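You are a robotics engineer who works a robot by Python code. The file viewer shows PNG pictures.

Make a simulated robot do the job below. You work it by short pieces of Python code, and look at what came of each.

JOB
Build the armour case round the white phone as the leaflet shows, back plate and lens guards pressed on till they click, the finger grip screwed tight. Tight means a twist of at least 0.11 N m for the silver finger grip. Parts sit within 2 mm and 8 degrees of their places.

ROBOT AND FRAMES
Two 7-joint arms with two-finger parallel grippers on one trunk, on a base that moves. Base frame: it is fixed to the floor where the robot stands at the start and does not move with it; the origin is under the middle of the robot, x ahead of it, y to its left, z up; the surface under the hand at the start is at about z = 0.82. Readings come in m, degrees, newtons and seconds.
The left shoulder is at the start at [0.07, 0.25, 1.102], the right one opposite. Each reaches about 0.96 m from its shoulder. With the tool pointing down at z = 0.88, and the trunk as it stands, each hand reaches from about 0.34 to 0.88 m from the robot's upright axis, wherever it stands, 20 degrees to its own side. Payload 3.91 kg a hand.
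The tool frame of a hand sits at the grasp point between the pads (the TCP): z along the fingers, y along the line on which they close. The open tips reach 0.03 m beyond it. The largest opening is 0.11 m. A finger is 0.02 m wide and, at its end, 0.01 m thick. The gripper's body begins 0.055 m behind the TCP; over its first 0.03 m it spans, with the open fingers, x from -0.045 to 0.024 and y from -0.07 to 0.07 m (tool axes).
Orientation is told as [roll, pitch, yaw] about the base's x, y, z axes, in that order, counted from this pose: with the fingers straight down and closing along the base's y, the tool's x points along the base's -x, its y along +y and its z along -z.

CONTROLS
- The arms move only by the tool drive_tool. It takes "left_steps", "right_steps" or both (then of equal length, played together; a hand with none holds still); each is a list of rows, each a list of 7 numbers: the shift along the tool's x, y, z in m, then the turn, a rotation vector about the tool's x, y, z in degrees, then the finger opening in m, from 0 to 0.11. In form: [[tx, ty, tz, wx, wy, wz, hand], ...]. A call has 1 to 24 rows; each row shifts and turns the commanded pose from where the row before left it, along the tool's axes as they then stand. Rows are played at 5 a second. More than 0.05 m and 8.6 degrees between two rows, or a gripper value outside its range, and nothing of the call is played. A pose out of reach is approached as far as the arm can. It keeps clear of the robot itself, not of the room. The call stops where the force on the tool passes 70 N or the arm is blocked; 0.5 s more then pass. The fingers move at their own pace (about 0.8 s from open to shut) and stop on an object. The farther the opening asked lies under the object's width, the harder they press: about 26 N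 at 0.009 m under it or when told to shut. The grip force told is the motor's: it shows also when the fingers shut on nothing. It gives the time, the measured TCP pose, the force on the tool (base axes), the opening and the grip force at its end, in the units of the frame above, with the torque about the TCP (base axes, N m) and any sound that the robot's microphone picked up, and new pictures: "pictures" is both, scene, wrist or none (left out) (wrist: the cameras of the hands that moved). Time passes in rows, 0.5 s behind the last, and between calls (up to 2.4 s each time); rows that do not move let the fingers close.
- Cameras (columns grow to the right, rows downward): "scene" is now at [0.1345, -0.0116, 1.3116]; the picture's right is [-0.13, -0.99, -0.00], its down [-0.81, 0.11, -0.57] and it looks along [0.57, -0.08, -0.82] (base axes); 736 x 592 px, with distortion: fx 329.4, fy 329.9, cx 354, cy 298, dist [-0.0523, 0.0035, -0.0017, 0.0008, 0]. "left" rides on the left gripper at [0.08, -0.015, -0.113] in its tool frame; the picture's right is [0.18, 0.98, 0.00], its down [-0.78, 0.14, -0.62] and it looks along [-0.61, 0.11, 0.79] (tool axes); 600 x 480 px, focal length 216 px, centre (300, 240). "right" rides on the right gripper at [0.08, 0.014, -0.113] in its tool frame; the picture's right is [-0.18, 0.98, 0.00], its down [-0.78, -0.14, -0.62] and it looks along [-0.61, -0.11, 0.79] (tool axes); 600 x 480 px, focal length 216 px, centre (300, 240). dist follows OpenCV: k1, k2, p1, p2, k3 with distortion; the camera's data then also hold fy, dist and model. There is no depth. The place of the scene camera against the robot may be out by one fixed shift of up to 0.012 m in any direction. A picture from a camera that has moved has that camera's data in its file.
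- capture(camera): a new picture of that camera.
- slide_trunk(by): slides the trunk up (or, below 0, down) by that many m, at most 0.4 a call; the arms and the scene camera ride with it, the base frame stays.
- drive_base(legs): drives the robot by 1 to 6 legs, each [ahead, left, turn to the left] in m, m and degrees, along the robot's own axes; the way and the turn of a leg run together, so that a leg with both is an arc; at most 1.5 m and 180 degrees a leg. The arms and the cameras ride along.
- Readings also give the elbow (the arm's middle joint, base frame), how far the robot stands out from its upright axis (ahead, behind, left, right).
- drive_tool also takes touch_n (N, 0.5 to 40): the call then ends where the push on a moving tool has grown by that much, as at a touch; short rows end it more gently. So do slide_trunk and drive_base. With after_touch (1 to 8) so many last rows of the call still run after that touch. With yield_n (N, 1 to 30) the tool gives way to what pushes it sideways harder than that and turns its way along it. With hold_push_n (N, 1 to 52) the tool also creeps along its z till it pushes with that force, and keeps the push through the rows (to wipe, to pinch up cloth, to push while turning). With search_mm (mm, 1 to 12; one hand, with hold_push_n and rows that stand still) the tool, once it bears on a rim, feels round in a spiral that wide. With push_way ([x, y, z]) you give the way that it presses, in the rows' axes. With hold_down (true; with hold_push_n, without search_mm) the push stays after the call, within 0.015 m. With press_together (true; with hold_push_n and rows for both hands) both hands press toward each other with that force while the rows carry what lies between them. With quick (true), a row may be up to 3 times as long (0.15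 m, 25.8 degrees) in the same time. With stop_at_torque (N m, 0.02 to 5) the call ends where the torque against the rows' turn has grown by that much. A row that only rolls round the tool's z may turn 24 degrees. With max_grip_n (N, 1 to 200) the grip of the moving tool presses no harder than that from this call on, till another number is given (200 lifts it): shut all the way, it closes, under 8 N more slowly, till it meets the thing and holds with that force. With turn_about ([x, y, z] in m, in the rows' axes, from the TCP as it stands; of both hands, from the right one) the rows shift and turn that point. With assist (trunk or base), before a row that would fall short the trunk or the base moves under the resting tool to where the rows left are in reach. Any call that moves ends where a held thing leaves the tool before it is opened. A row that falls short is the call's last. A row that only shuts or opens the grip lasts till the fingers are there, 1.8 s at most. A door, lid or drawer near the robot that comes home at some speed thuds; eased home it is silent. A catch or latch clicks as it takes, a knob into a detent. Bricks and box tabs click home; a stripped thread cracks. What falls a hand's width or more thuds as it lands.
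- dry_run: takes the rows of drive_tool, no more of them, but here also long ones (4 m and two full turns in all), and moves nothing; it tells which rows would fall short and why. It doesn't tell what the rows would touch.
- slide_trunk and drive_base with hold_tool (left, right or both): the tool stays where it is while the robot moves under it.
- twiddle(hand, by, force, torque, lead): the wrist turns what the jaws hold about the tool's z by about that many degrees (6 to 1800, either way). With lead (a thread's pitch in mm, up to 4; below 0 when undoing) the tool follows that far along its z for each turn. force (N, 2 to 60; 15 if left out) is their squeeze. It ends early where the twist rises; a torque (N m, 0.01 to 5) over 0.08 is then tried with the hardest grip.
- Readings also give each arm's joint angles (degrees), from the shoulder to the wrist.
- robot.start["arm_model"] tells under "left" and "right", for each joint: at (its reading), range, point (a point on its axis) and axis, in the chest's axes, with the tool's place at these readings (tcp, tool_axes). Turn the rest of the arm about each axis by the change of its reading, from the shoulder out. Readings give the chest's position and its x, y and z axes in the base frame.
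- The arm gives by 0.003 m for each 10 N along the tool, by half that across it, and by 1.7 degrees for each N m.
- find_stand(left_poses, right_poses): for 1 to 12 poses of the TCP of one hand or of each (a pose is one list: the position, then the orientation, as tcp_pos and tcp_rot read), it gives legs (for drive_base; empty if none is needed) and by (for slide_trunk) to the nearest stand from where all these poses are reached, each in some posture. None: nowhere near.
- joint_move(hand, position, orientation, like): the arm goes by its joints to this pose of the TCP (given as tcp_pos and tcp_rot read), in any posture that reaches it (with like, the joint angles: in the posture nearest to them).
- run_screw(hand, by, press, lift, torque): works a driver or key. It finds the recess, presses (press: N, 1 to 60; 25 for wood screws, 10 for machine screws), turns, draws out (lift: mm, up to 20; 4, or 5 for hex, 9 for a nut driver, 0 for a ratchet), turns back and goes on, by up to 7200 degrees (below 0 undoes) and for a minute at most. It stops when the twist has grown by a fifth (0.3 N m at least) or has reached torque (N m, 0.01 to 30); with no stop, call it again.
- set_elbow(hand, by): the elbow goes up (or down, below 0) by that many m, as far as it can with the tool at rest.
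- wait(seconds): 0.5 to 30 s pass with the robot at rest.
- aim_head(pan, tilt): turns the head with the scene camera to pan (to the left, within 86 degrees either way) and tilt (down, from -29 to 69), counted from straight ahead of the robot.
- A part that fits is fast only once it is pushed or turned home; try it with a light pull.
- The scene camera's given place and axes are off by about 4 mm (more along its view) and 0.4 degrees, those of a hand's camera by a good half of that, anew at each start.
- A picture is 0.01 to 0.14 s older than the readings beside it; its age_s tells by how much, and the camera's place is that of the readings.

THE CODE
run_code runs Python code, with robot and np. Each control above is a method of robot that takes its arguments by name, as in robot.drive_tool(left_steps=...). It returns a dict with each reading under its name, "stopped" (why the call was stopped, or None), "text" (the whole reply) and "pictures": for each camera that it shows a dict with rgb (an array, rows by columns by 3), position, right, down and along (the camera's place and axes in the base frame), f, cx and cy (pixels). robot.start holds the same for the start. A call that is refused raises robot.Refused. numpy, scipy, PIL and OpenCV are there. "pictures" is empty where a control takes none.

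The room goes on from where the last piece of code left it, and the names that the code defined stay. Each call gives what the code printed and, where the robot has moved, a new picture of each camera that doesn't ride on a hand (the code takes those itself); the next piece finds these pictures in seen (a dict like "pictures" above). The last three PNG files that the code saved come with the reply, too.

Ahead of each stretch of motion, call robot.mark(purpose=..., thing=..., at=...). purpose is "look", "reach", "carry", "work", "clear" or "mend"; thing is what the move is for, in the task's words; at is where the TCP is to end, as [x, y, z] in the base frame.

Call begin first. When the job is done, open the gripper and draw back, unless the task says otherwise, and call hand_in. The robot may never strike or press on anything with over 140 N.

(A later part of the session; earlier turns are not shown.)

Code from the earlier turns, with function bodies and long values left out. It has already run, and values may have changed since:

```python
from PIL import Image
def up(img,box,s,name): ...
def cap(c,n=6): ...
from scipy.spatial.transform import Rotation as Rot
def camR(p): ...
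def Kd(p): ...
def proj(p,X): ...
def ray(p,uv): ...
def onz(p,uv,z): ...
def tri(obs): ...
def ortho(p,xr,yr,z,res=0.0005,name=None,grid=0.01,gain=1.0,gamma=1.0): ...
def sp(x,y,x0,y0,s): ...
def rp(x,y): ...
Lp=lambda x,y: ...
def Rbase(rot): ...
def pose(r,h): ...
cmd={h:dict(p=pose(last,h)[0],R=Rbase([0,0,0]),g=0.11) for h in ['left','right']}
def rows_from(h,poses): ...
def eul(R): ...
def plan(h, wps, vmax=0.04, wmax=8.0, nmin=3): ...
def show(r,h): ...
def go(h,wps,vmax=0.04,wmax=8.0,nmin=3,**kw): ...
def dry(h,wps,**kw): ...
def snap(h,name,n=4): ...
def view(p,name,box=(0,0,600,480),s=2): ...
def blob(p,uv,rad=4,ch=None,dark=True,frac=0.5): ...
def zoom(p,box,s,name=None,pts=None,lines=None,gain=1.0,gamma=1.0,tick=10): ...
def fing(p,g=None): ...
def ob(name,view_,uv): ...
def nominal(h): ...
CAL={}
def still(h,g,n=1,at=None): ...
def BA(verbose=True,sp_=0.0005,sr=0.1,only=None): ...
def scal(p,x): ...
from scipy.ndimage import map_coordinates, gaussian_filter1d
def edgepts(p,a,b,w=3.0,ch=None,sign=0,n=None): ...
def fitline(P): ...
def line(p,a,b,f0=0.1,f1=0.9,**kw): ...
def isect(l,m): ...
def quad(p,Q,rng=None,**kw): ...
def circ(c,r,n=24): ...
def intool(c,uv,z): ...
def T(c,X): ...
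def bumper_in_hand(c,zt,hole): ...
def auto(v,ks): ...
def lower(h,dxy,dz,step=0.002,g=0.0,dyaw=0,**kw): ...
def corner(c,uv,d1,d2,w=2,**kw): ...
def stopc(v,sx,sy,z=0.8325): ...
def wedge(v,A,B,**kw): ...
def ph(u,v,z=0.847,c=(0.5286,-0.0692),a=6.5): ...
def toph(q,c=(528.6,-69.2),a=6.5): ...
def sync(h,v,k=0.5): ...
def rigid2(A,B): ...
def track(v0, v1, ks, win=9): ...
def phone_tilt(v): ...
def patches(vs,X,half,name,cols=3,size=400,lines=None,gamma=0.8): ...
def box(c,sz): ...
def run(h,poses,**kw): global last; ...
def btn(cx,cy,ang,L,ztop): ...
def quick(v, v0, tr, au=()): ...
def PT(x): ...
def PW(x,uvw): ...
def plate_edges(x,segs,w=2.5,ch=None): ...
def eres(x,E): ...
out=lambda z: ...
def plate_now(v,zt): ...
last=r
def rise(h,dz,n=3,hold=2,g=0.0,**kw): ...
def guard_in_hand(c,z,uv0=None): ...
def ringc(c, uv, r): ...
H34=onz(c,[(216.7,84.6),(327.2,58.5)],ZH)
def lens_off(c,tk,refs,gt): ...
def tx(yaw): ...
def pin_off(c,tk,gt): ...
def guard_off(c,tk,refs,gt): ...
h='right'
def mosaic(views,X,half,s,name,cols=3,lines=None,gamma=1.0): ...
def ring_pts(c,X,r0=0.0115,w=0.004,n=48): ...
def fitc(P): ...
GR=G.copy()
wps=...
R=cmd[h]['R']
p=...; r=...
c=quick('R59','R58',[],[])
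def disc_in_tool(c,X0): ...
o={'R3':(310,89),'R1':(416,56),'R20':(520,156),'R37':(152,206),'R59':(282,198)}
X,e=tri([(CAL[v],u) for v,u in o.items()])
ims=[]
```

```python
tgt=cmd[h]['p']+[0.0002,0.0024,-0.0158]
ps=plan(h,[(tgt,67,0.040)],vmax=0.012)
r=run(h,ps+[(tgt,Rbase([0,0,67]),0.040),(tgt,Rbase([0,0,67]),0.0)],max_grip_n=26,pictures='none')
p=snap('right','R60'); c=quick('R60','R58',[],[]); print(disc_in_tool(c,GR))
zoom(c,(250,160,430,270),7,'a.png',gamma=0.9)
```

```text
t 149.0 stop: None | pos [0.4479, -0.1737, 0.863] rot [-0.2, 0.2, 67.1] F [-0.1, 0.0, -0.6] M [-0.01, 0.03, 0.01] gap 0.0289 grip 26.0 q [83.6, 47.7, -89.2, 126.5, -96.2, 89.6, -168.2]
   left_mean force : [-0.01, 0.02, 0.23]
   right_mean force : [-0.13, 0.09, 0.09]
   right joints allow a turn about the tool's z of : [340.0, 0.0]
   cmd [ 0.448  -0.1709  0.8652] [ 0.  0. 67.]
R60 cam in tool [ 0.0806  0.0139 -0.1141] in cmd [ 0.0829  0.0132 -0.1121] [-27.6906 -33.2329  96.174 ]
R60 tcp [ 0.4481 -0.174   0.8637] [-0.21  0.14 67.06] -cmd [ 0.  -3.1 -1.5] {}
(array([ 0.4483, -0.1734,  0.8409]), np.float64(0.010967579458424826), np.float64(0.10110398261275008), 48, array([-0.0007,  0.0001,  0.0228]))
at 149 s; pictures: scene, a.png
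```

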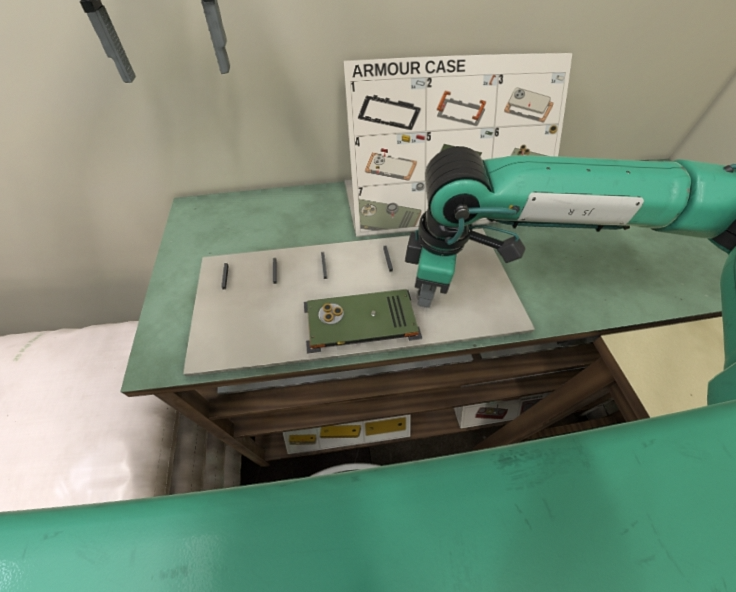

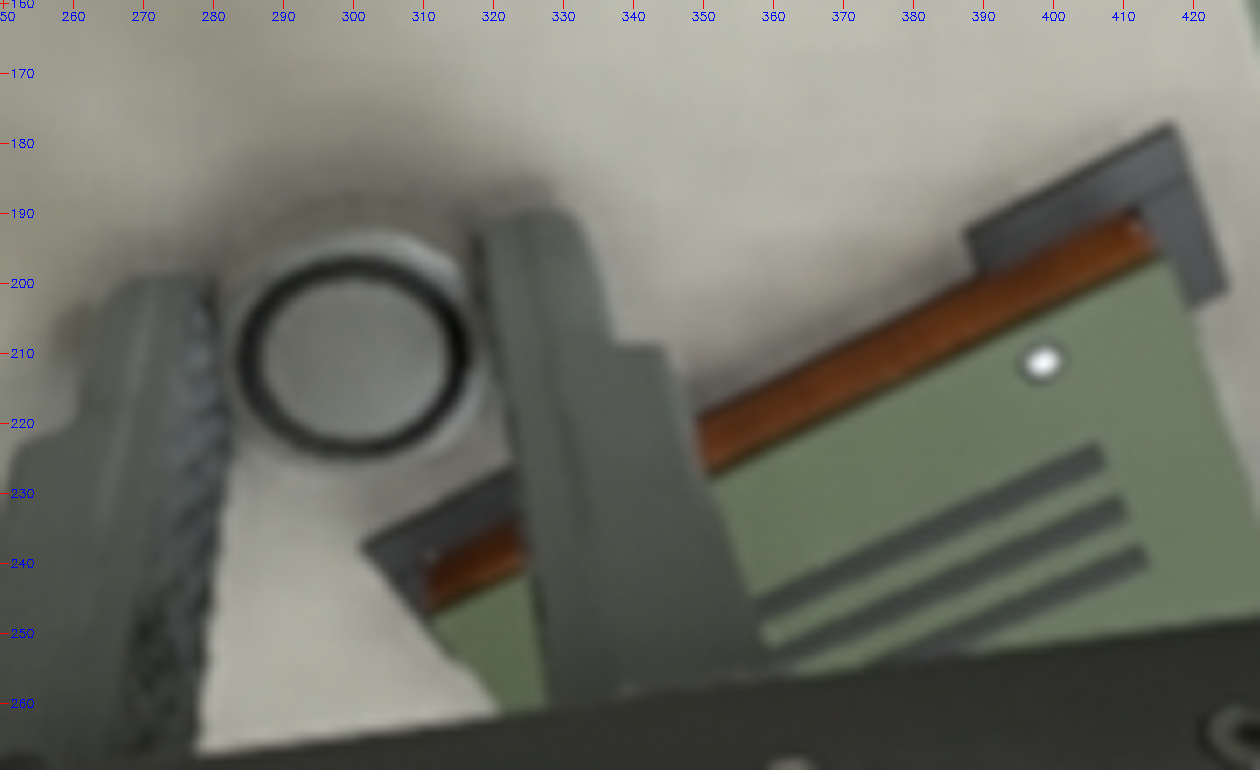

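```python
print(H34)
ims=[]
for v in ['R58','R56','R51','R34']:
    im=ortho(CAL[v],(0.365,0.470),(-0.155,-0.05),0.845,0.00015,None,0.01); ims.append(np.array(im)[:700,:700])
Image.fromarray(np.vstack([np.hstack(ims[i:i+2]) for i in (0,2)])).save('a.png')
```

```text
[[0.3881 0.0231 0.8447]
 [0.4444 0.0233 0.8447]]
at 149 s; pictures: a.png
```

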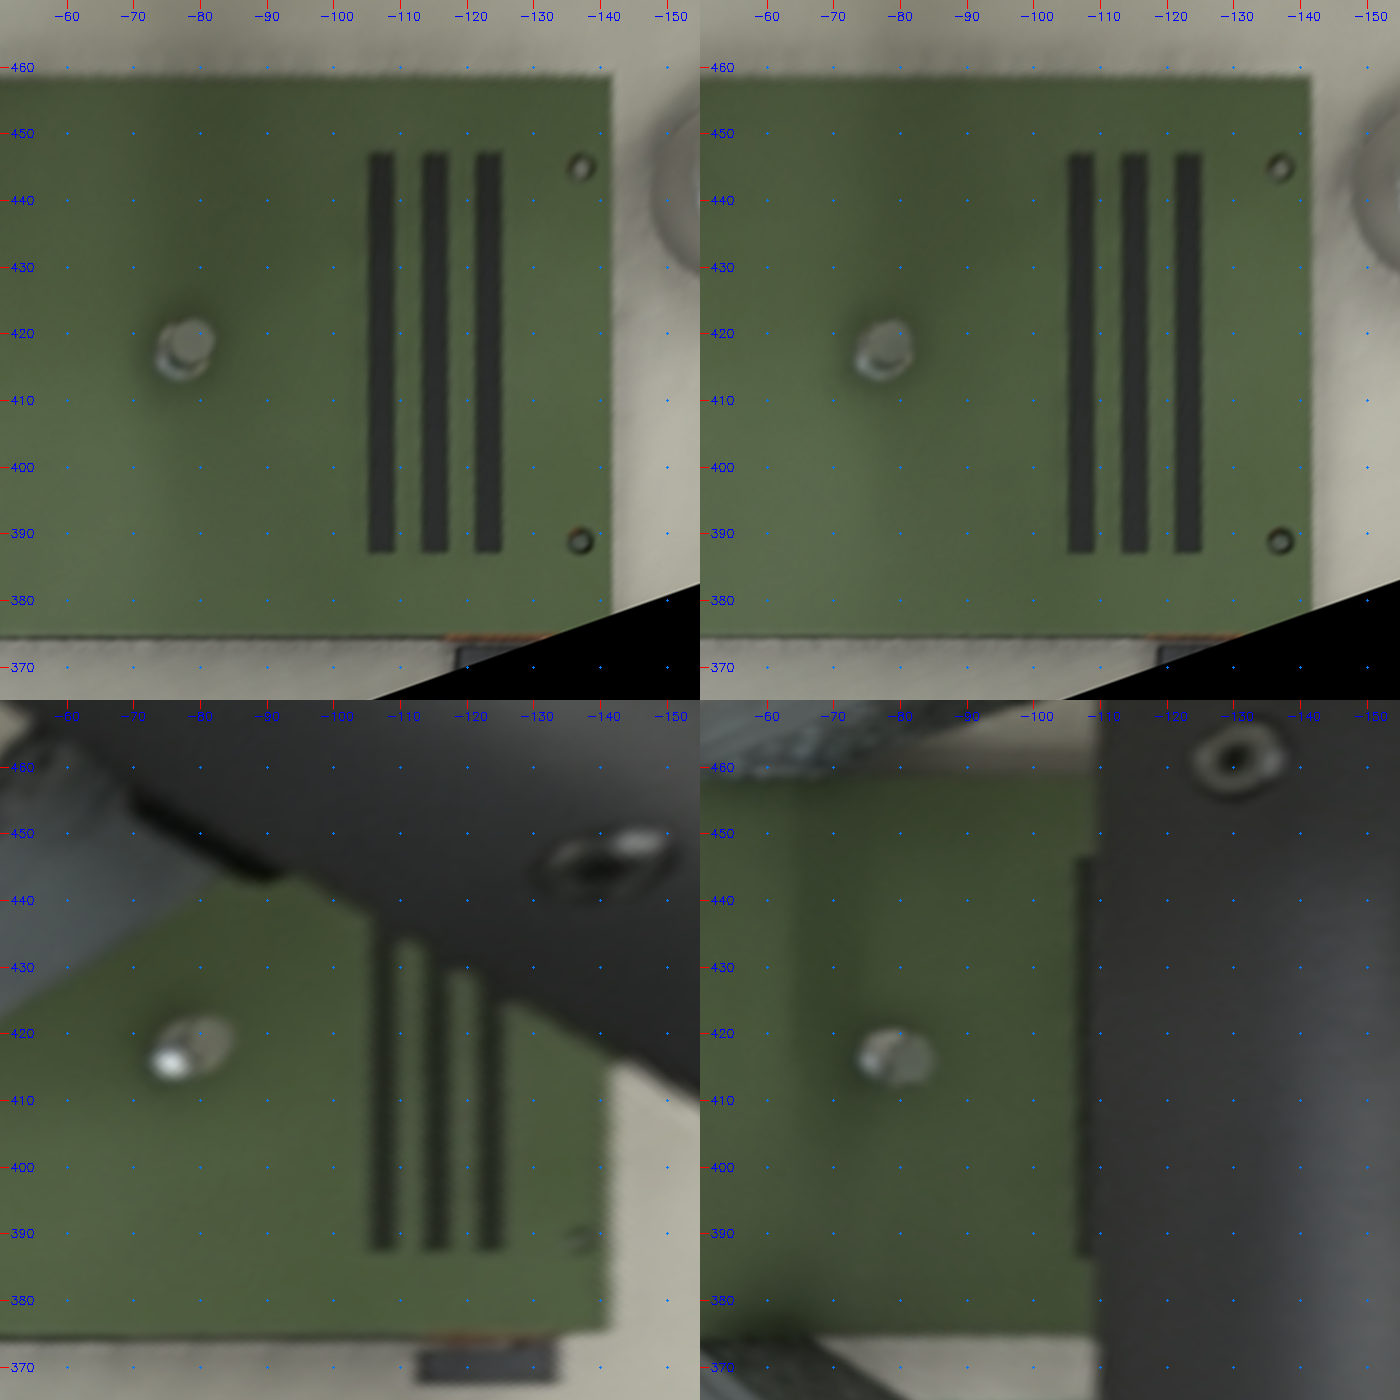

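```python
cmd[h]['p']=cmd[h]['p']+[-0.0004,-0.0024,-0.0010]
ST=np.array([0.4170,-0.0772,0.850]); p=cmd[h]['p'].copy()
tg=np.array([ST[0]-0.00015,ST[1]-0.0004,0.8860])
robot.mark(purpose='carry',thing='silver finger grip',at=[tg[0],tg[1],0.881])
w=[(p+[0,0,0.016],67,0.0),(p+[-0.005,0.016,0.031],67,0.0),(tg+[0.004,-0.012,0.008],69,0.0),(tg,70,0.0)]
for q in plan(h,w,vmax=0.022): print(q[0])
r=go(h,w,vmax=0.022,pictures='none')
p=snap('right','R61'); c=quick('R61','R58',[],[]); view(p,'a.png')
ortho(c,(0.365,0.470),(-0.155,-0.05),0.845,0.00015,'b.png',0.01)
```

```text
[ 0.4476 -0.1733  0.867 ]
[ 0.4476 -0.1733  0.8738]
[ 0.4474 -0.1726  0.8834]
[ 0.4442 -0.1622  0.8939]
[ 0.4399 -0.1487  0.8952]
[ 0.4341 -0.1306  0.895 ]
[ 0.4278 -0.1111  0.8947]
[ 0.4223 -0.0941  0.8942]
[ 0.419  -0.0842  0.892 ]
[ 0.4174 -0.0793  0.8877]
[ 0.4168 -0.0776  0.886 ]
t 151.7 stop: None | pos [0.4164, -0.0762, 0.8857] rot [0.1, -0.1, 70.0] F [0.2, 0.3, -0.1] M [0.01, -0.01, -0.01] gap 0.0289 grip 26.0 q [85.0, 32.4, -87.6, 126.6, -93.8, 92.3, -155.8]
   right joints allow a turn about the tool's z of : [330.0, -10.0]
   cmd [ 0.4168 -0.0776  0.886 ] [ 0.  0. 70.]
R61 cam in tool [ 0.0809  0.0152 -0.1128] in cmd [ 0.0799  0.0159 -0.1124] [-27.607  -33.1952  96.2646]
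R61 tcp [ 0.416  -0.0765  0.8857] [ 0.09 -0.12 69.92] -cmd [-0.9  1.1 -0.3] {}
at 152 s; pictures: scene, a.png, b.png
```

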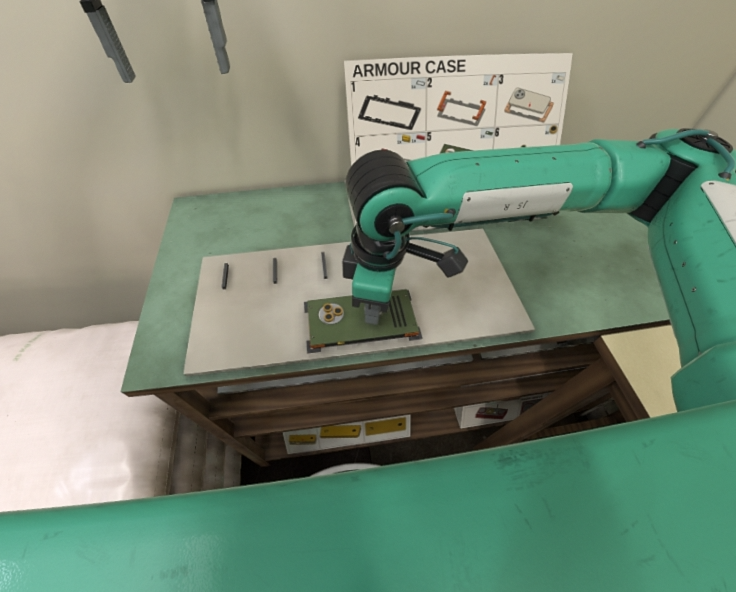

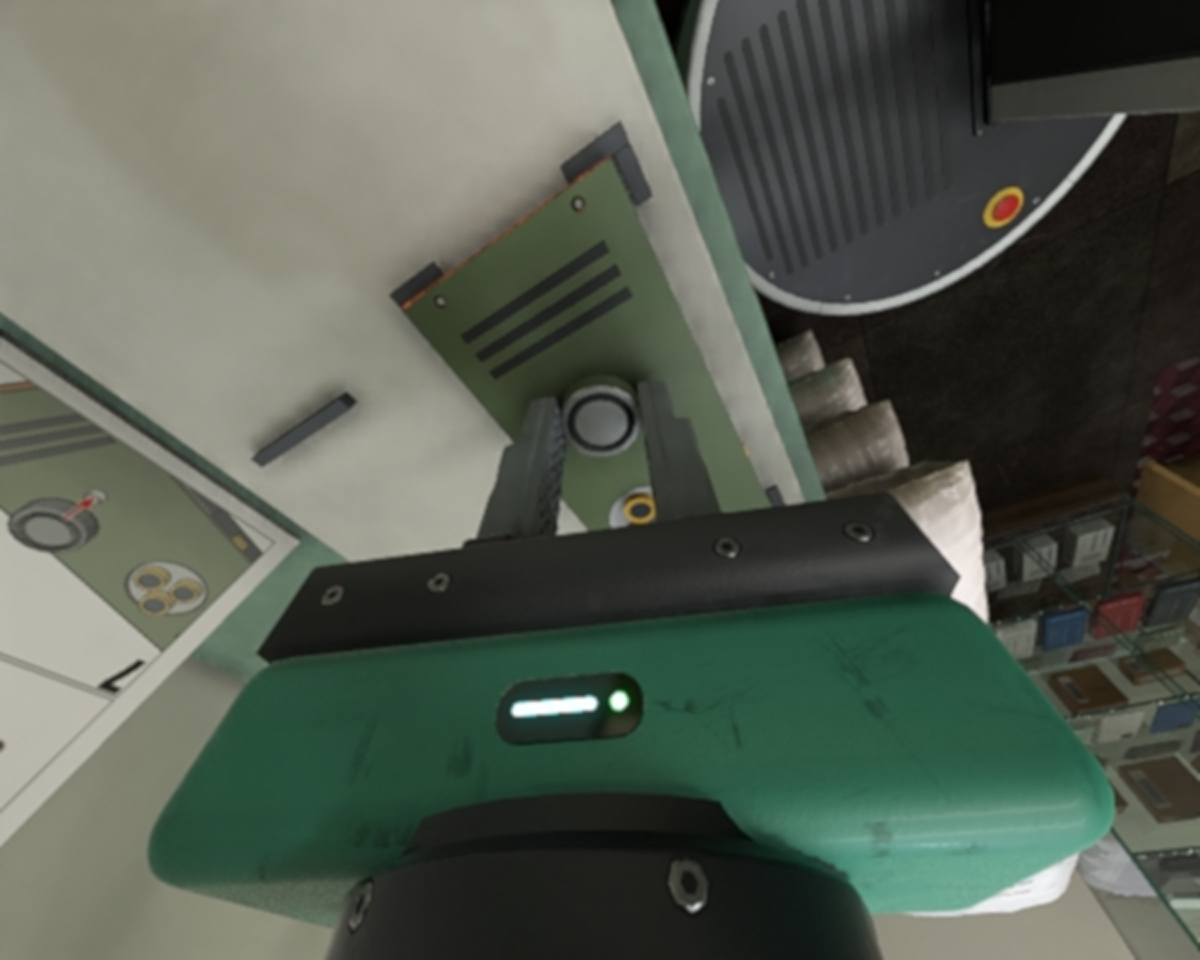

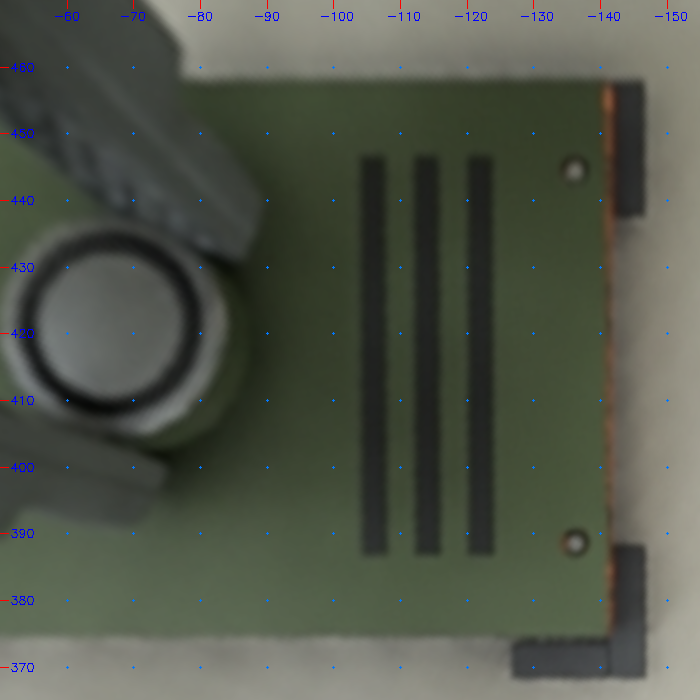

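```python
def ribs(c,z,S0):
    # centres and ends of the three ribs on the plane z
    out=[];ends=[]
    for dy in (-0.030,-0.038,-0.046):
        E=[onz(c,edgepts(c,*proj(c,np.array([[S0[0]-0.026,S0[1]+dy+s*0.002,z],[S0[0]+0.026,S0[1]+dy+s*0.002,z]])),w=2.0),z) for s in (1,-1)]
        y=np.mean([np.median(e[:,1]) for e in E]); sl=np.mean([np.polyfit(e[:,0],e[:,1],1)[0] for e in E])
        x=[np.median(onz(c,edgepts(c,*proj(c,np.array([[S0[0]+s*0.030,y-0.0009,z],[S0[0]+s*0.030,y+0.0009,z]])),w=3.0,n=5),z)[:,0]) for s in (1,-1)]
        out.append([np.mean(x),y-dy,x[0]-x[1],np.degrees(sl)])
    return np.array(out)
for v,S0 in (('R58',ST),('R56',ST),('R61',[0.4167,-0.0762])):
    c=CAL[v]; print(v,ribs(c,0.845,S0).mean(0).round(5).tolist())
    H=onz(c,[blob(c,q,3,2,False) for q in proj(c,np.array([[S0[0]+s*0.028,S0[1]-0.060,0.8447] for s in (1,-1)]))],0.8447); print('  pins',H.mean(0),(H[0]-H[1])*1000)
c=CAL['R61']
for zt in (0.0228,0.0220):
    print(disc_in_tool(c,T(c,np.array([-0.0005,0,zt]))))
print(ribs(c,0.8443,[0.4167,-0.0758]).mean(0).round(5).tolist())
```

```text
R58 [0.41716, -0.07718, 0.0601, 0.01052]
  pins [ 0.4168 -0.1373  0.8447] [56.0904 -0.1752  0.    ]
R56 [0.41708, -0.07714, 0.06006, 0.02412]
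  pins [ 0.4168 -0.1372  0.8447] [56.1147 -0.0364  0.    ]
R61 [0.41672, -0.07604, 0.05996, 0.20132]
  pins [ 0.4165 -0.1362  0.8447] [55.9414  0.1037  0.    ]
(array([ 0.4161, -0.0758,  0.8629]), np.float64(0.01097420536319522), np.float64(0.12138769444014318), 48, array([-0.0007,  0.0001,  0.0228]))
(array([ 0.4159, -0.0762,  0.8637]), np.float64(0.010908188296822547), np.float64(0.11334917486881509), 48, array([-0.0002,  0.0002,  0.022 ]))
[0.41691, -0.07589, 0.06023, 0.20122]
at 152 s; pictures: none, as the robot has not moved
```

```python
r=lower(h,[0.0004,0.0],0.0085,step=0.0012,g=0.0,touch_n=3,pictures='none')
def stud_off(v,S0=None,zt=0.0222):
    c=CAL[v]; S0=ST[:2] if S0 is None else S0
    for i in range(2): q=ribs(c,0.845,S0).mean(0); S0=q[:2]
    D=disc_in_tool(c,T(c,np.array([-0.0004,0,zt]))); print('ribs',q.round(5).tolist(),'disc',D,'need',((S0-[0.0001,0]-D[0][:2])*1000).round(2))
p=snap('right','R62'); c=quick('R62','R58',[],[]); stud_off('R62',[0.4167,-0.0766])
zoom(c,(220,110,380,270),6,'a.png',gamma=0.8)
```

```text
t 153.5 stop: stopped in row 7 (right hand): the force on the tool changed by as much as was asked; the commanded pose now lies on the row's line, as far along as the tool got | pos [0.4166, -0.0775, 0.8813] rot [0.1, -0.1, 70.0] F [-0.4, 1.0, 0.9] M [0.02, 0.02, 0.02] gap 0.0289 grip 26.0 q [84.6, 32.5, -87.9, 126.4, -94.5, 92.0, -156.1]
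   right joints allow a turn about the tool's z of : [330.0, -10.0]
   stopped in row 7 (right hand) : the force on the tool changed by as much as was asked; the commanded pose now lies on the row's line, as far along as the tool got
   cmd [ 0.4173 -0.0776  0.8813] [ 0.  0. 70.]
R62 cam in tool [ 0.0793  0.0135 -0.1127] in cmd [ 0.0796  0.014  -0.1126] [-27.4204 -33.1228  96.2826]
R62 tcp [ 0.4172 -0.0775  0.8812] [ 0.06 -0.03 69.92] -cmd [-0.   0.1 -0.1] {}
ribs [0.41738, -0.07701, 0.06008, 0.18272] disc (array([ 0.417 , -0.0775,  0.859 ]), np.float64(0.010930856895090062), np.float64(0.09939575075597619), 48, array([0.0001, 0.0002, 0.0222])) need [0.3  0.51]
at 154 s; pictures: scene, a.png
```

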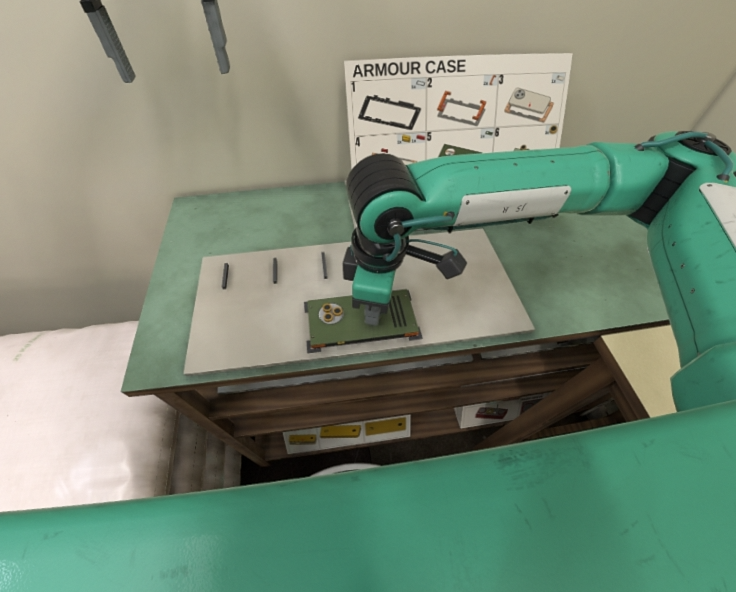

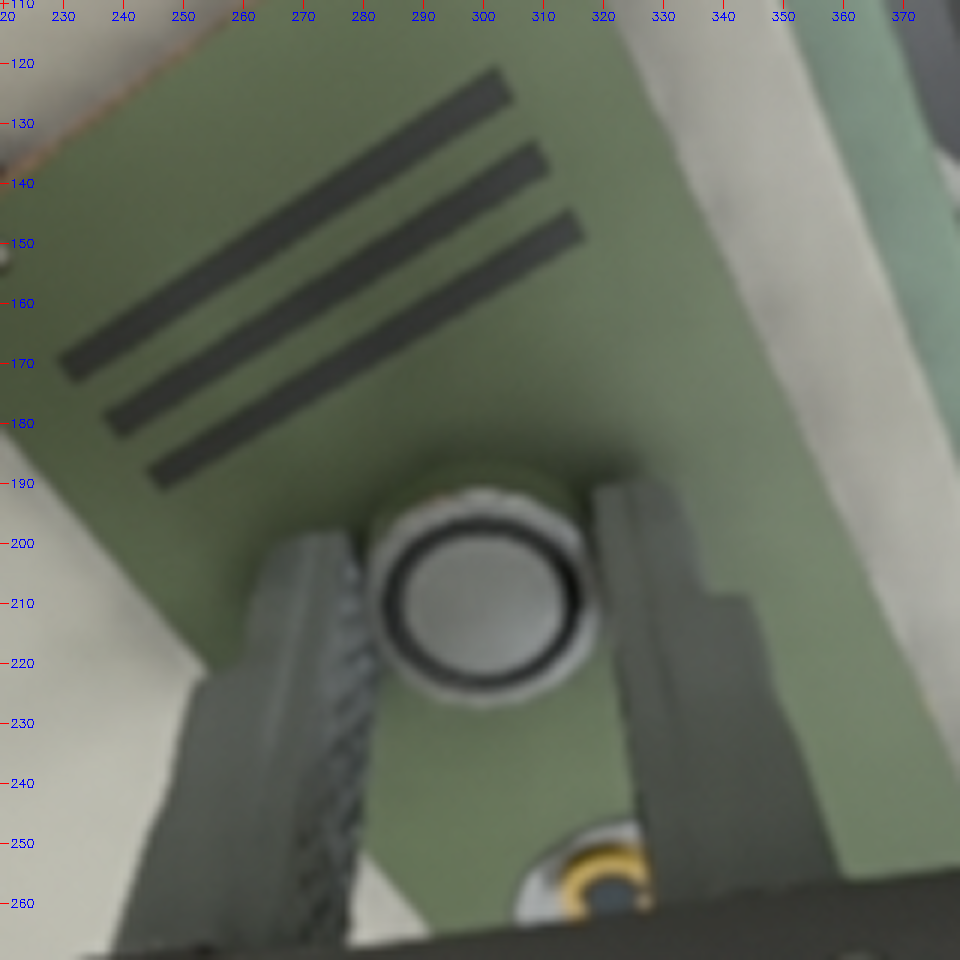

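```python
import re
def roll(degs,g,first=(0,0,0),**kw):
    global last
    R0=cmd[h]['R']; rows=[]
    if np.any(first): rows.append([*(R0.T@np.array(first,float)),0,0,0,g]); cmd[h]['p']=cmd[h]['p']+first
    rows+=[[0,0,0,0,0,float(d),g] for d in degs]
    q0=last['right_joint angles'][6]
    r=robot.drive_tool(right_steps=rows,**kw); last=r
    tot=sum(degs) if not r['stopped'] else r['right_joint angles'][6]-q0
    cmd[h]['R']=R0@Rot.from_euler('z',tot,degrees=True).as_matrix(); cmd[h]['g']=g
    if 'hold_push_n' in kw: cmd[h]['p'][2]=r['right_tcp_pos'][2]
    show(r,h); print('   cmd',cmd[h]['p'],eul(cmd[h]['R']),'turned',round(r['right_joint angles'][6]-q0,1)); return r
degs=[5,10]+[15]*19+[10,5]
print(robot.dry_run(right_steps=[[0,0,0,0,0,d,0] for d in degs])['text'])
robot.mark(purpose='work',thing='silver finger grip (screw on)',at=[0.4172,-0.0773,0.877])
r=roll(degs,0.0,first=(0.0002,0.0003,0),hold_push_n=4,stop_at_torque=0.08,max_grip_n=18,pictures='none')
p=snap('right','R63'); c=quick('R63','R58',[],[]); view(p,'a.png')
try: stud_off('R63')
except Exception as e: print(e)
```

```text
every row is in reach
t 158.8 stop: None | pos [0.4161, -0.0781, 0.8794] rot [0.1, 0.1, 114.9] F [-4.5, -0.8, 2.1] M [0.0, 0.09, 0.01] gap 0.0291 grip 16.3 q [70.2, 30.4, -73.3, 126.2, -100.5, 105.1, 157.0]
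   right joints allow a turn about the tool's z of : [10.0, -330.0]
   cmd [ 0.4174 -0.0773  0.8794] [  0.   0. 115.] turned 313.1
R63 cam in tool [ 0.0796  0.0137 -0.1124] in cmd [ 0.0795  0.0152 -0.1126] [-27.6452 -33.0115  96.1131]
R63 tcp [ 0.4162 -0.0779  0.8792] [  0.13   0.12 114.92] -cmd [-1.2 -0.6 -0.2] {}
ribs [0.41586, -0.07755, 0.06016, 0.10719] disc (array([ 0.416 , -0.0777,  0.857 ]), np.float64(0.011082642930755029), np.float64(0.08462044771329373), 48, array([-0.0003,  0.0001,  0.0222])) need [-0.21  0.14]
at 159 s; pictures: scene, a.png
```

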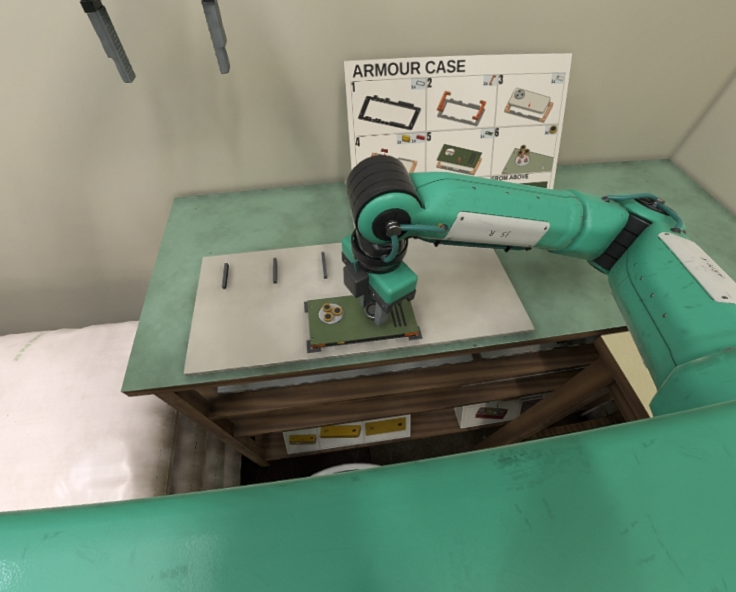

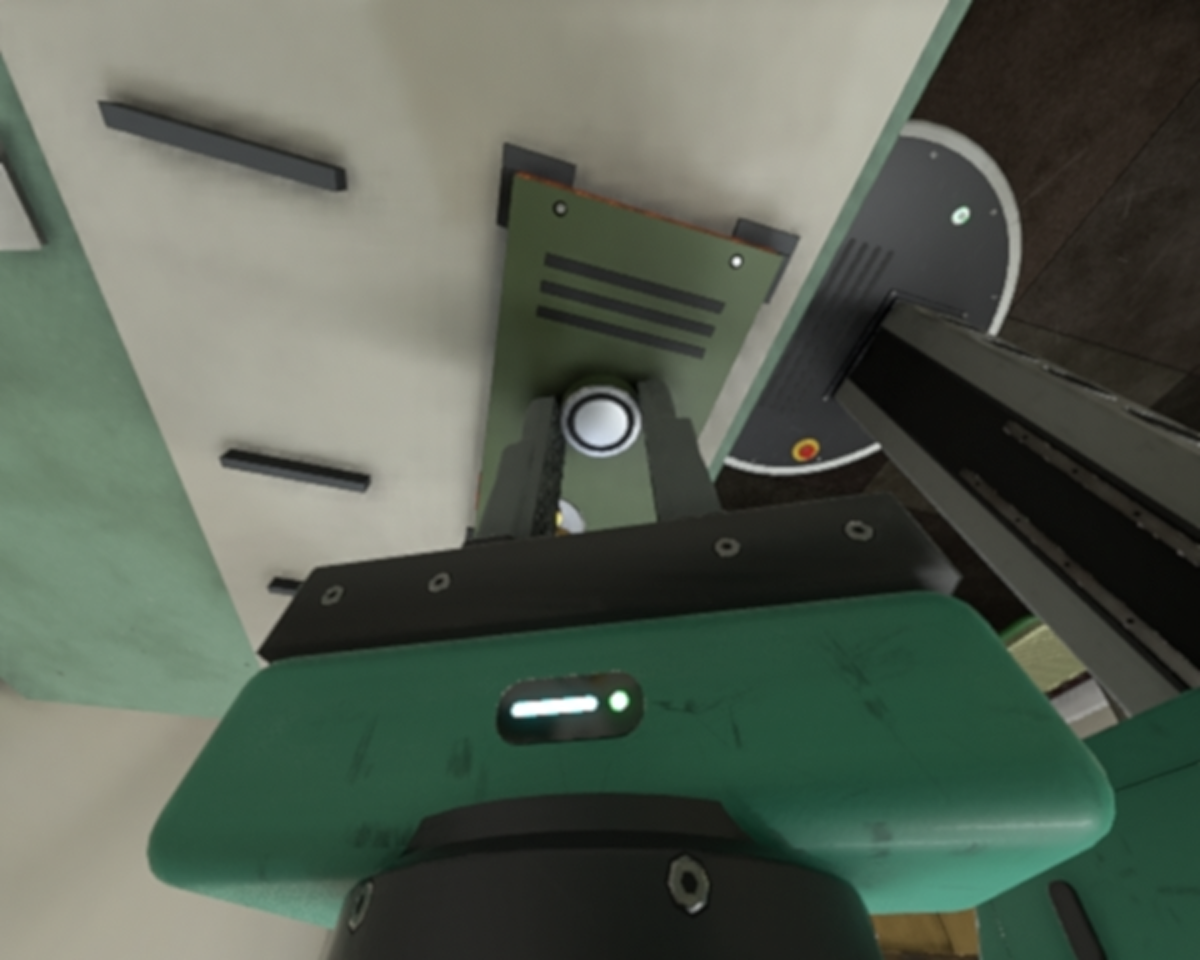

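```python
ims=[zoom(CAL[v],(265,175,335,245),9,None,gamma=0.7) for v in ('R60','R61','R62','R63')]
Image.fromarray(np.vstack([np.hstack(ims[:2]),np.hstack(ims[2:])])).save('a.png')
def ring_pts2(c,X,r0=0.0109,w=0.002,n=48):
    g=(c['rgb'].astype(float).mean(2)/255)**2.2; out=[]; rs=np.linspace(r0-0.0035,r0,71)
    for a in np.linspace(0,2*np.pi,n,endpoint=False):
        P=X+rs[:,None]*[np.cos(a),np.sin(a),0]; q=proj(c,P); v=map_coordinates(g**(1/2.2),[q[:,1],q[:,0]],order=1)
        th=(v[:8].mean()+v.min())/2; i=np.argmax(v<th); out.append(q[i])
    return np.array(out)
for v in ('R60','R61','R62','R63'):
    c=CAL[v]; X=disc_in_tool(c,T(c,np.array([-0.0004,0,0.0222])))[0]; P=intool(c,ring_pts2(c,X),0.0222); x,sd=fitc(P); print(v,(x*1000).round(2),round(sd,2))
up(seen['scene']['rgb'],(290,275,450,365),8,'b.png')
print(last['text'])
```

```text
R60 [-0.3   0.27  9.55] 0.08
R61 [-0.32  0.29  9.55] 0.08
R62 [0.18 0.29 9.57] 0.08
R63 [-0.38  0.19  9.71] 0.06
time_s: 158.8
left_tcp_pos: [0.6252, 0.1511, 1.1612]
left_tcp_rot: [-0.1, 0.1, 0.0]
left_ft_force: [0.1, -0.6, -0.2]
left_moment: [0.06, -0.03, 0.02]
left_finger_gap: 0.1102
left_grasp_force: 0.1
left_joint angles: [104.8, 27.5, -73.1, 79.8, -80.4, 115.2, -123.5]
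left_elbow: [0.4223, 0.4187, 1.1926]
right_tcp_pos: [0.4161, -0.0781, 0.8794]
right_tcp_rot: [0.1, 0.1, 114.9]
right_ft_force: [-4.5, -0.8, 2.1]
right_moment: [0.0, 0.09, 0.01]
right_finger_gap: 0.0291
right_grasp_force: 16.3
right_joint angles: [70.2, 30.4, -73.3, 126.2, -100.5, 105.1, 157.0]
right_elbow: [0.406, -0.4366, 0.9828]
right joints allow a turn about the tool's z of: [10.0, -330.0]
trunk travel left (down, up): [-0.529, 0.411]
robot x, y, heading: [0.0003, -0.0006, -0.1]
stands out: [0.681, 0.29, 0.501, 0.511]
chest position: [0.0039, -0.0005, 1.0924]
chest axes: [[1.0, 0.0, -0.0036], [0.0, 1.0, -0.0001], [0.0036, 0.0001, 1.0]]
head pan, tilt: [-7.7, 54.7]
at 159 s; pictures: a.png, b.png
```

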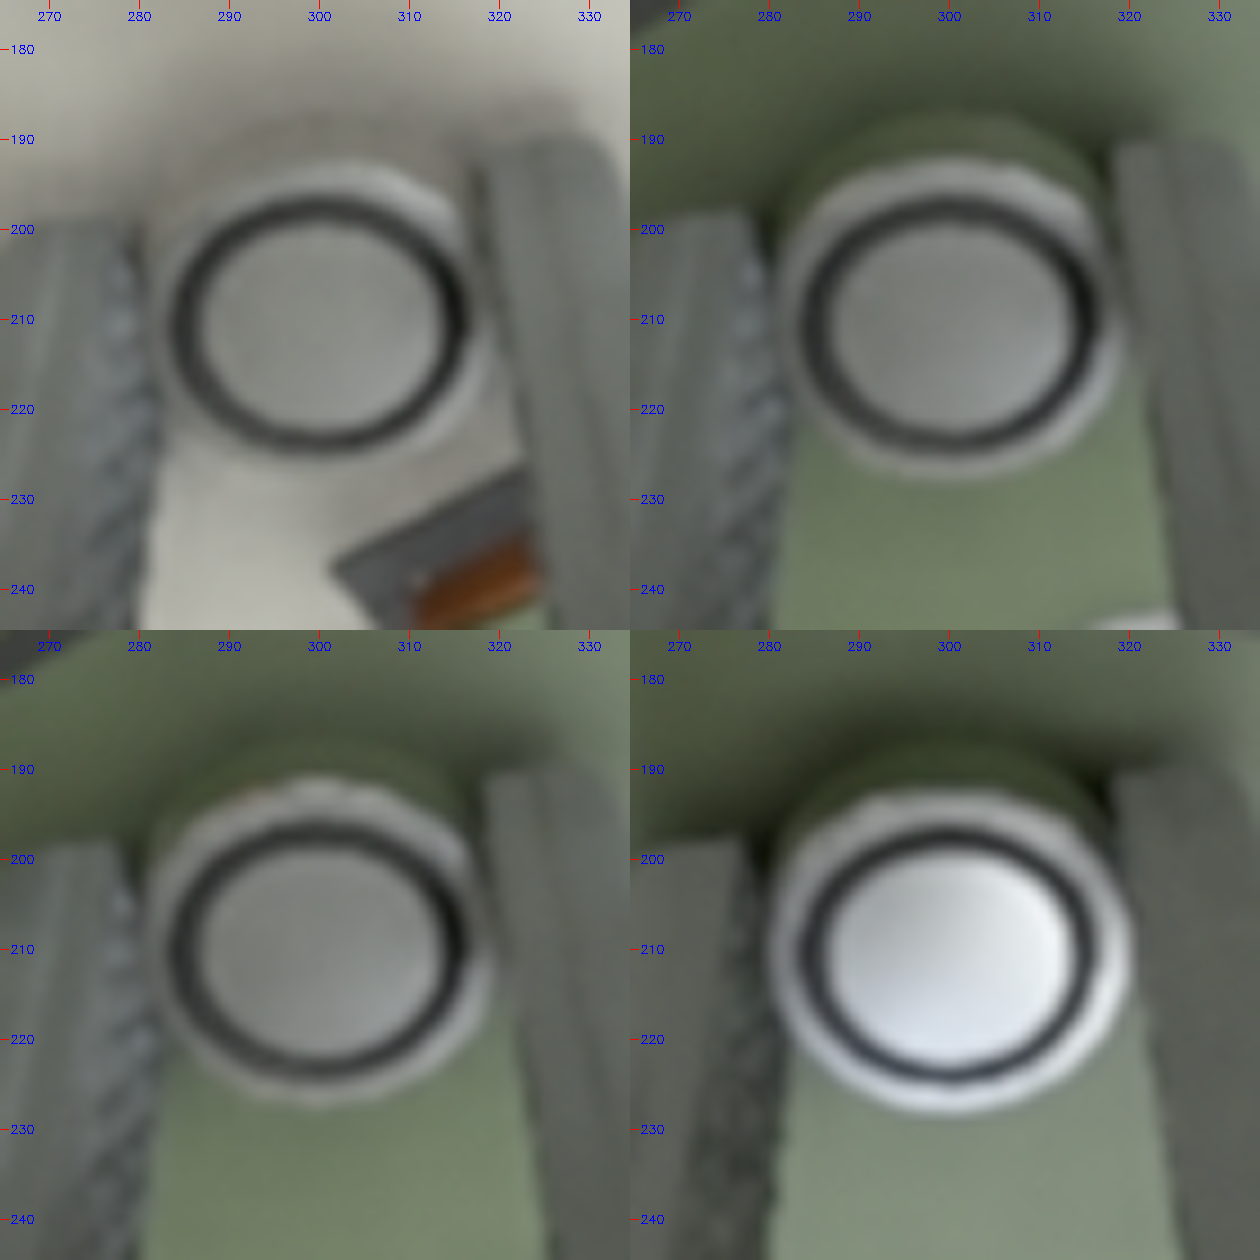

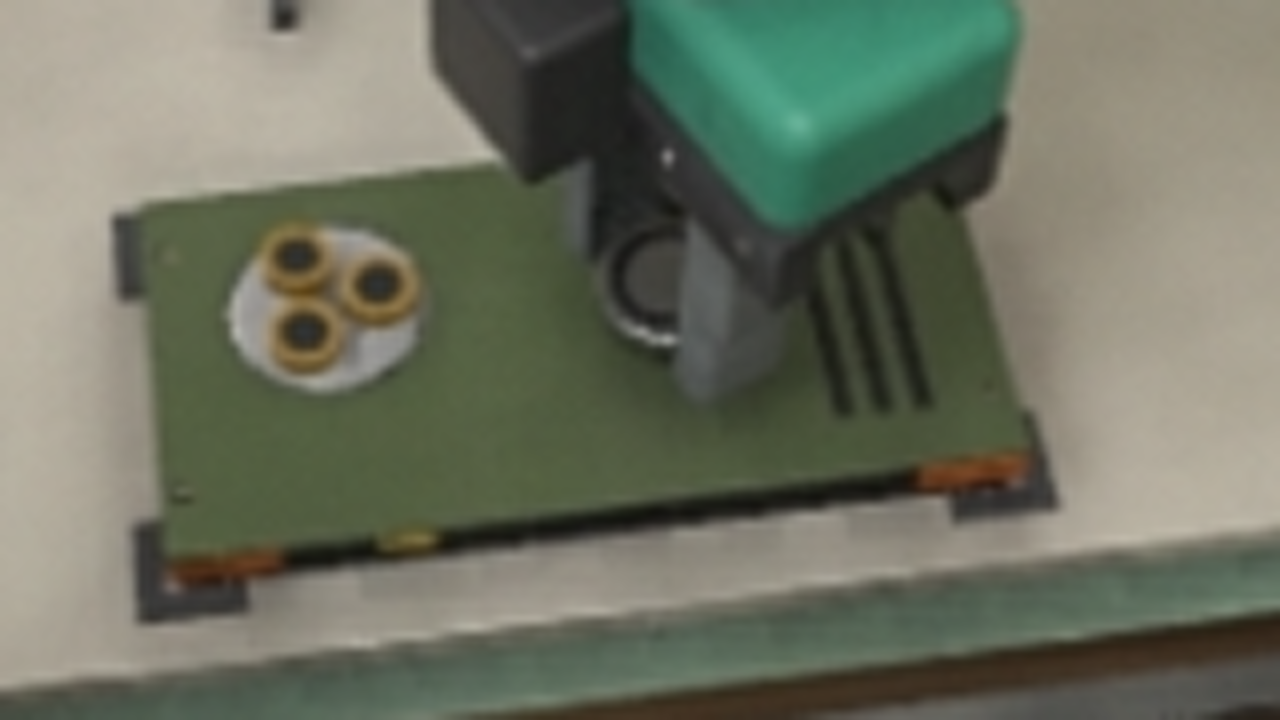

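```python
def back(by,shift,gopen=0.039,**kw):
    global last
    R0=cmd[h]['R']; n=int(np.ceil((by-16-30)/24)); degs=[15]+[(by-46)/n]*n+[15,8]
    rows=[[0,0,0,0,0,0,gopen],[*(R0.T@np.array(shift,float)),0,0,-8,gopen]]+[[0,0,0,0,0,-float(d),gopen] for d in degs]
    r=robot.drive_tool(right_steps=rows,pictures='none',**kw); last=r
    cmd[h].update(p=cmd[h]['p']+shift,R=R0@Rot.from_euler('z',-by,degrees=True).as_matrix(),g=gopen); show(r,h); return r
r=back(315,[-0.0007,0,0.0014])
p=snap('right','R64'); c=quick('R64','R58',[],[]); 
def on_axis(v,z0=0.8565):
    c=CAL[v]; S0=ST[:2]
    for i in range(3): q=ribs(c,0.845,S0).mean(0); S0=q[:2]
    S0=S0-[0.0001,0]; D=disc_in_tool(c,np.array([*S0,z0])); X=D[0]; d=X-c['position']; t=((S0-X[:2])@d[:2])/(d[:2]@d[:2]); Y=X+t*d
    print(v,'ribs',q.round(5).tolist(),'ring r',round(D[1]*1000,2),'ring on axis',Y,'miss',((Y[:2]-S0)*1000).round(2),'stud-tip axis',((S0-T(c,np.array([0,0,0.027]))[:2])*1000).round(2),'tcp above ring',round((c['tcp'][2]-Y[2])*1000,1))
on_axis('R64')
zoom(c,(220,110,380,270),6,'a.png',gamma=0.8)
```

```text
t 162.9 stop: None | pos [0.4157, -0.0766, 0.8791] rot [0.0, 0.0, 70.1] F [-0.1, 0.9, -0.5] M [0.06, -0.01, 0.01] gap 0.039 grip 0.0 q [86.4, 32.4, -89.6, 126.5, -93.6, 90.6, -156.2]
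   right joints allow a turn about the tool's z of : [330.0, -10.0]
R64 cam in tool [ 0.08    0.0137 -0.1136] in cmd [ 0.0798  0.0148 -0.1119] [-27.7457 -33.0599  95.9698]
R64 tcp [ 0.4159 -0.0766  0.8795] [ 0.02 -0.03 70.19] -cmd [-0.9  0.7 -1.3] {}
R64 ribs [0.41682, -0.07676, 0.06029, 0.12047] ring r 10.98 ring on axis [ 0.4167 -0.0767  0.857 ] miss [-0.07  0.04] stud-tip axis [ 0.86 -0.19] tcp above ring 22.5
at 163 s; pictures: scene, a.png
```

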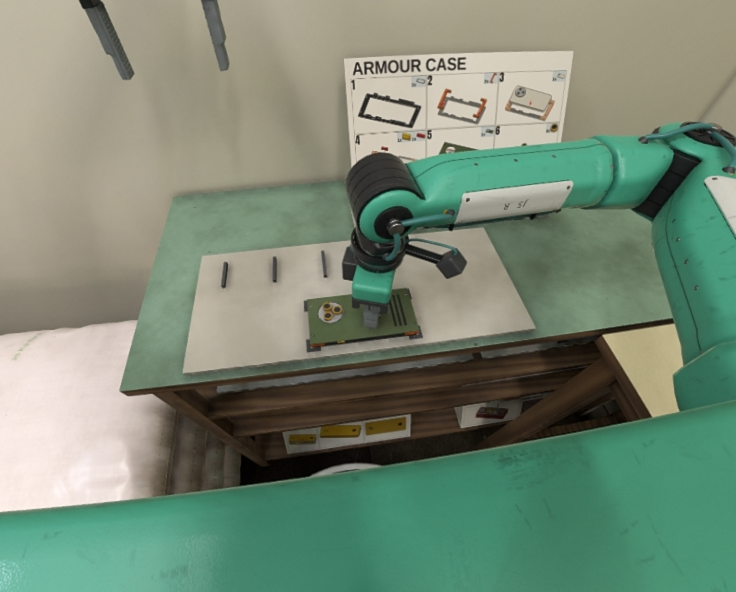

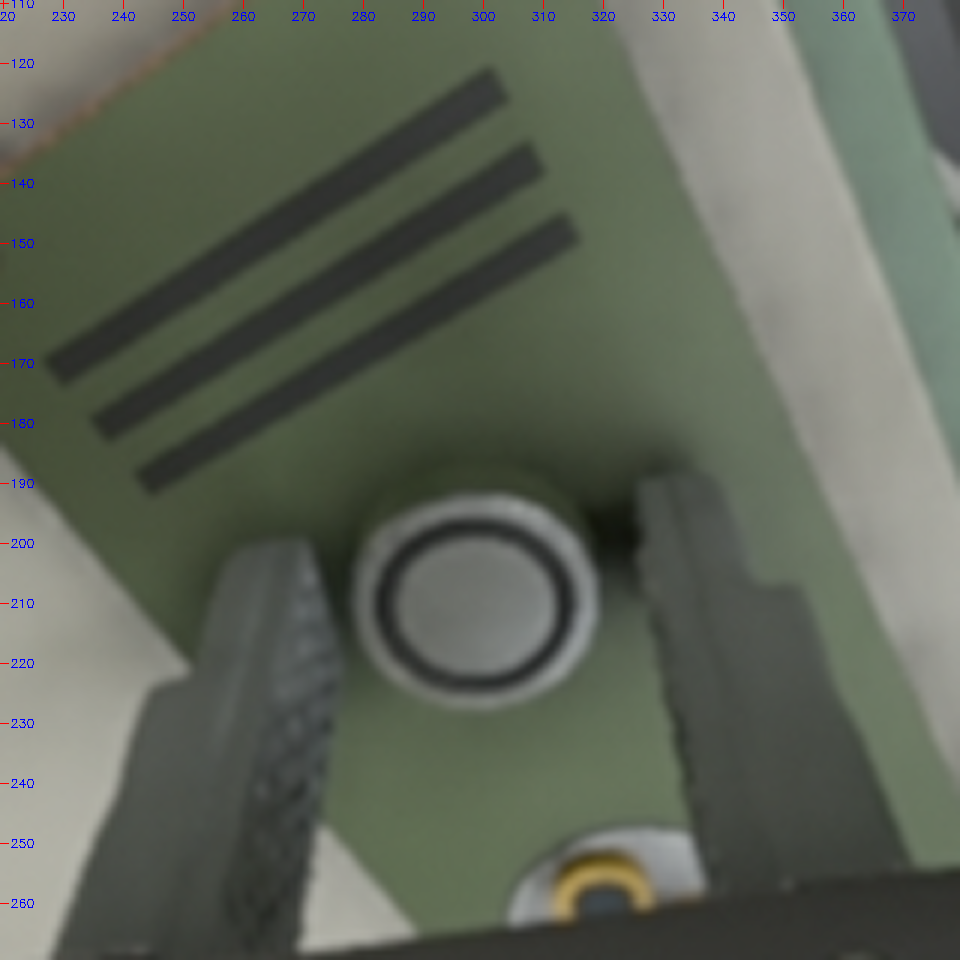

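```python
def stroke(degs,shift,**kw):
    global last
    R0=cmd[h]['R']; rows=[]
    if np.any(shift): rows.append([*(R0.T@np.array(shift,float)),0,0,0,0.035]); cmd[h]['p']=cmd[h]['p']+shift
    rows+=[[0,0,0,0,0,0,0.0]]+[[0,0,0,0,0,float(d),0.0] for d in degs]
    q0=last['right_joint angles'][6]
    r=robot.drive_tool(right_steps=rows,pictures='none',**kw); last=r
    cmd[h]['R']=R0@Rot.from_euler('z',sum(degs),degrees=True).as_matrix() if not r['stopped'] else Rbase([0,0,r['right_tcp_rot'][2]]); cmd[h]['g']=0.0
    cmd[h]['p'][2]=r['right_tcp_pos'][2]
    show(r,h); print('   cmd',cmd[h]['p'],eul(cmd[h]['R']),'turned',round(r['right_joint angles'][6]-q0,1)); return r
r=stroke([7,13]+[15.5]*18+[11,5],[0.0002,0,0.0006],hold_push_n=3,stop_at_torque=0.08,max_grip_n=16)
p=snap('right','R65'); c=quick('R65','R58',[],[]); view(p,'a.png')
try: on_axis('R65',0.8555)
except Exception as e: print(e)
```

```text
t 169.1 stop: None | pos [0.4174, -0.077, 0.8766] rot [0.2, 0.1, 115.0] F [0.0, -1.0, 2.3] M [-0.03, 0.0, 0.0] gap 0.0293 grip 14.6 q [73.0, 30.8, -76.2, 126.3, -99.2, 102.7, 157.7]
   right joints allow a turn about the tool's z of : [10.0, -330.0]
   cmd [ 0.4169 -0.0773  0.8766] [  0.   0. 115.] turned 313.9
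R65 cam in tool [ 0.0789  0.0139 -0.1132] in cmd [ 0.0786  0.013  -0.1134] [-27.468  -33.174   96.1584]
R65 tcp [ 0.4175 -0.0764  0.8768] [  0.14   0.13 114.97] -cmd [0.6 0.9 0.2] {}
R65 ribs [0.41738, -0.07663, 0.06032, -0.018] ring r 11.18 ring on axis [ 0.4175 -0.0766  0.8558] miss [0.21 0.06] stud-tip axis [-0.21 -0.15] tcp above ring 21.0
at 169 s; pictures: scene, a.png
```

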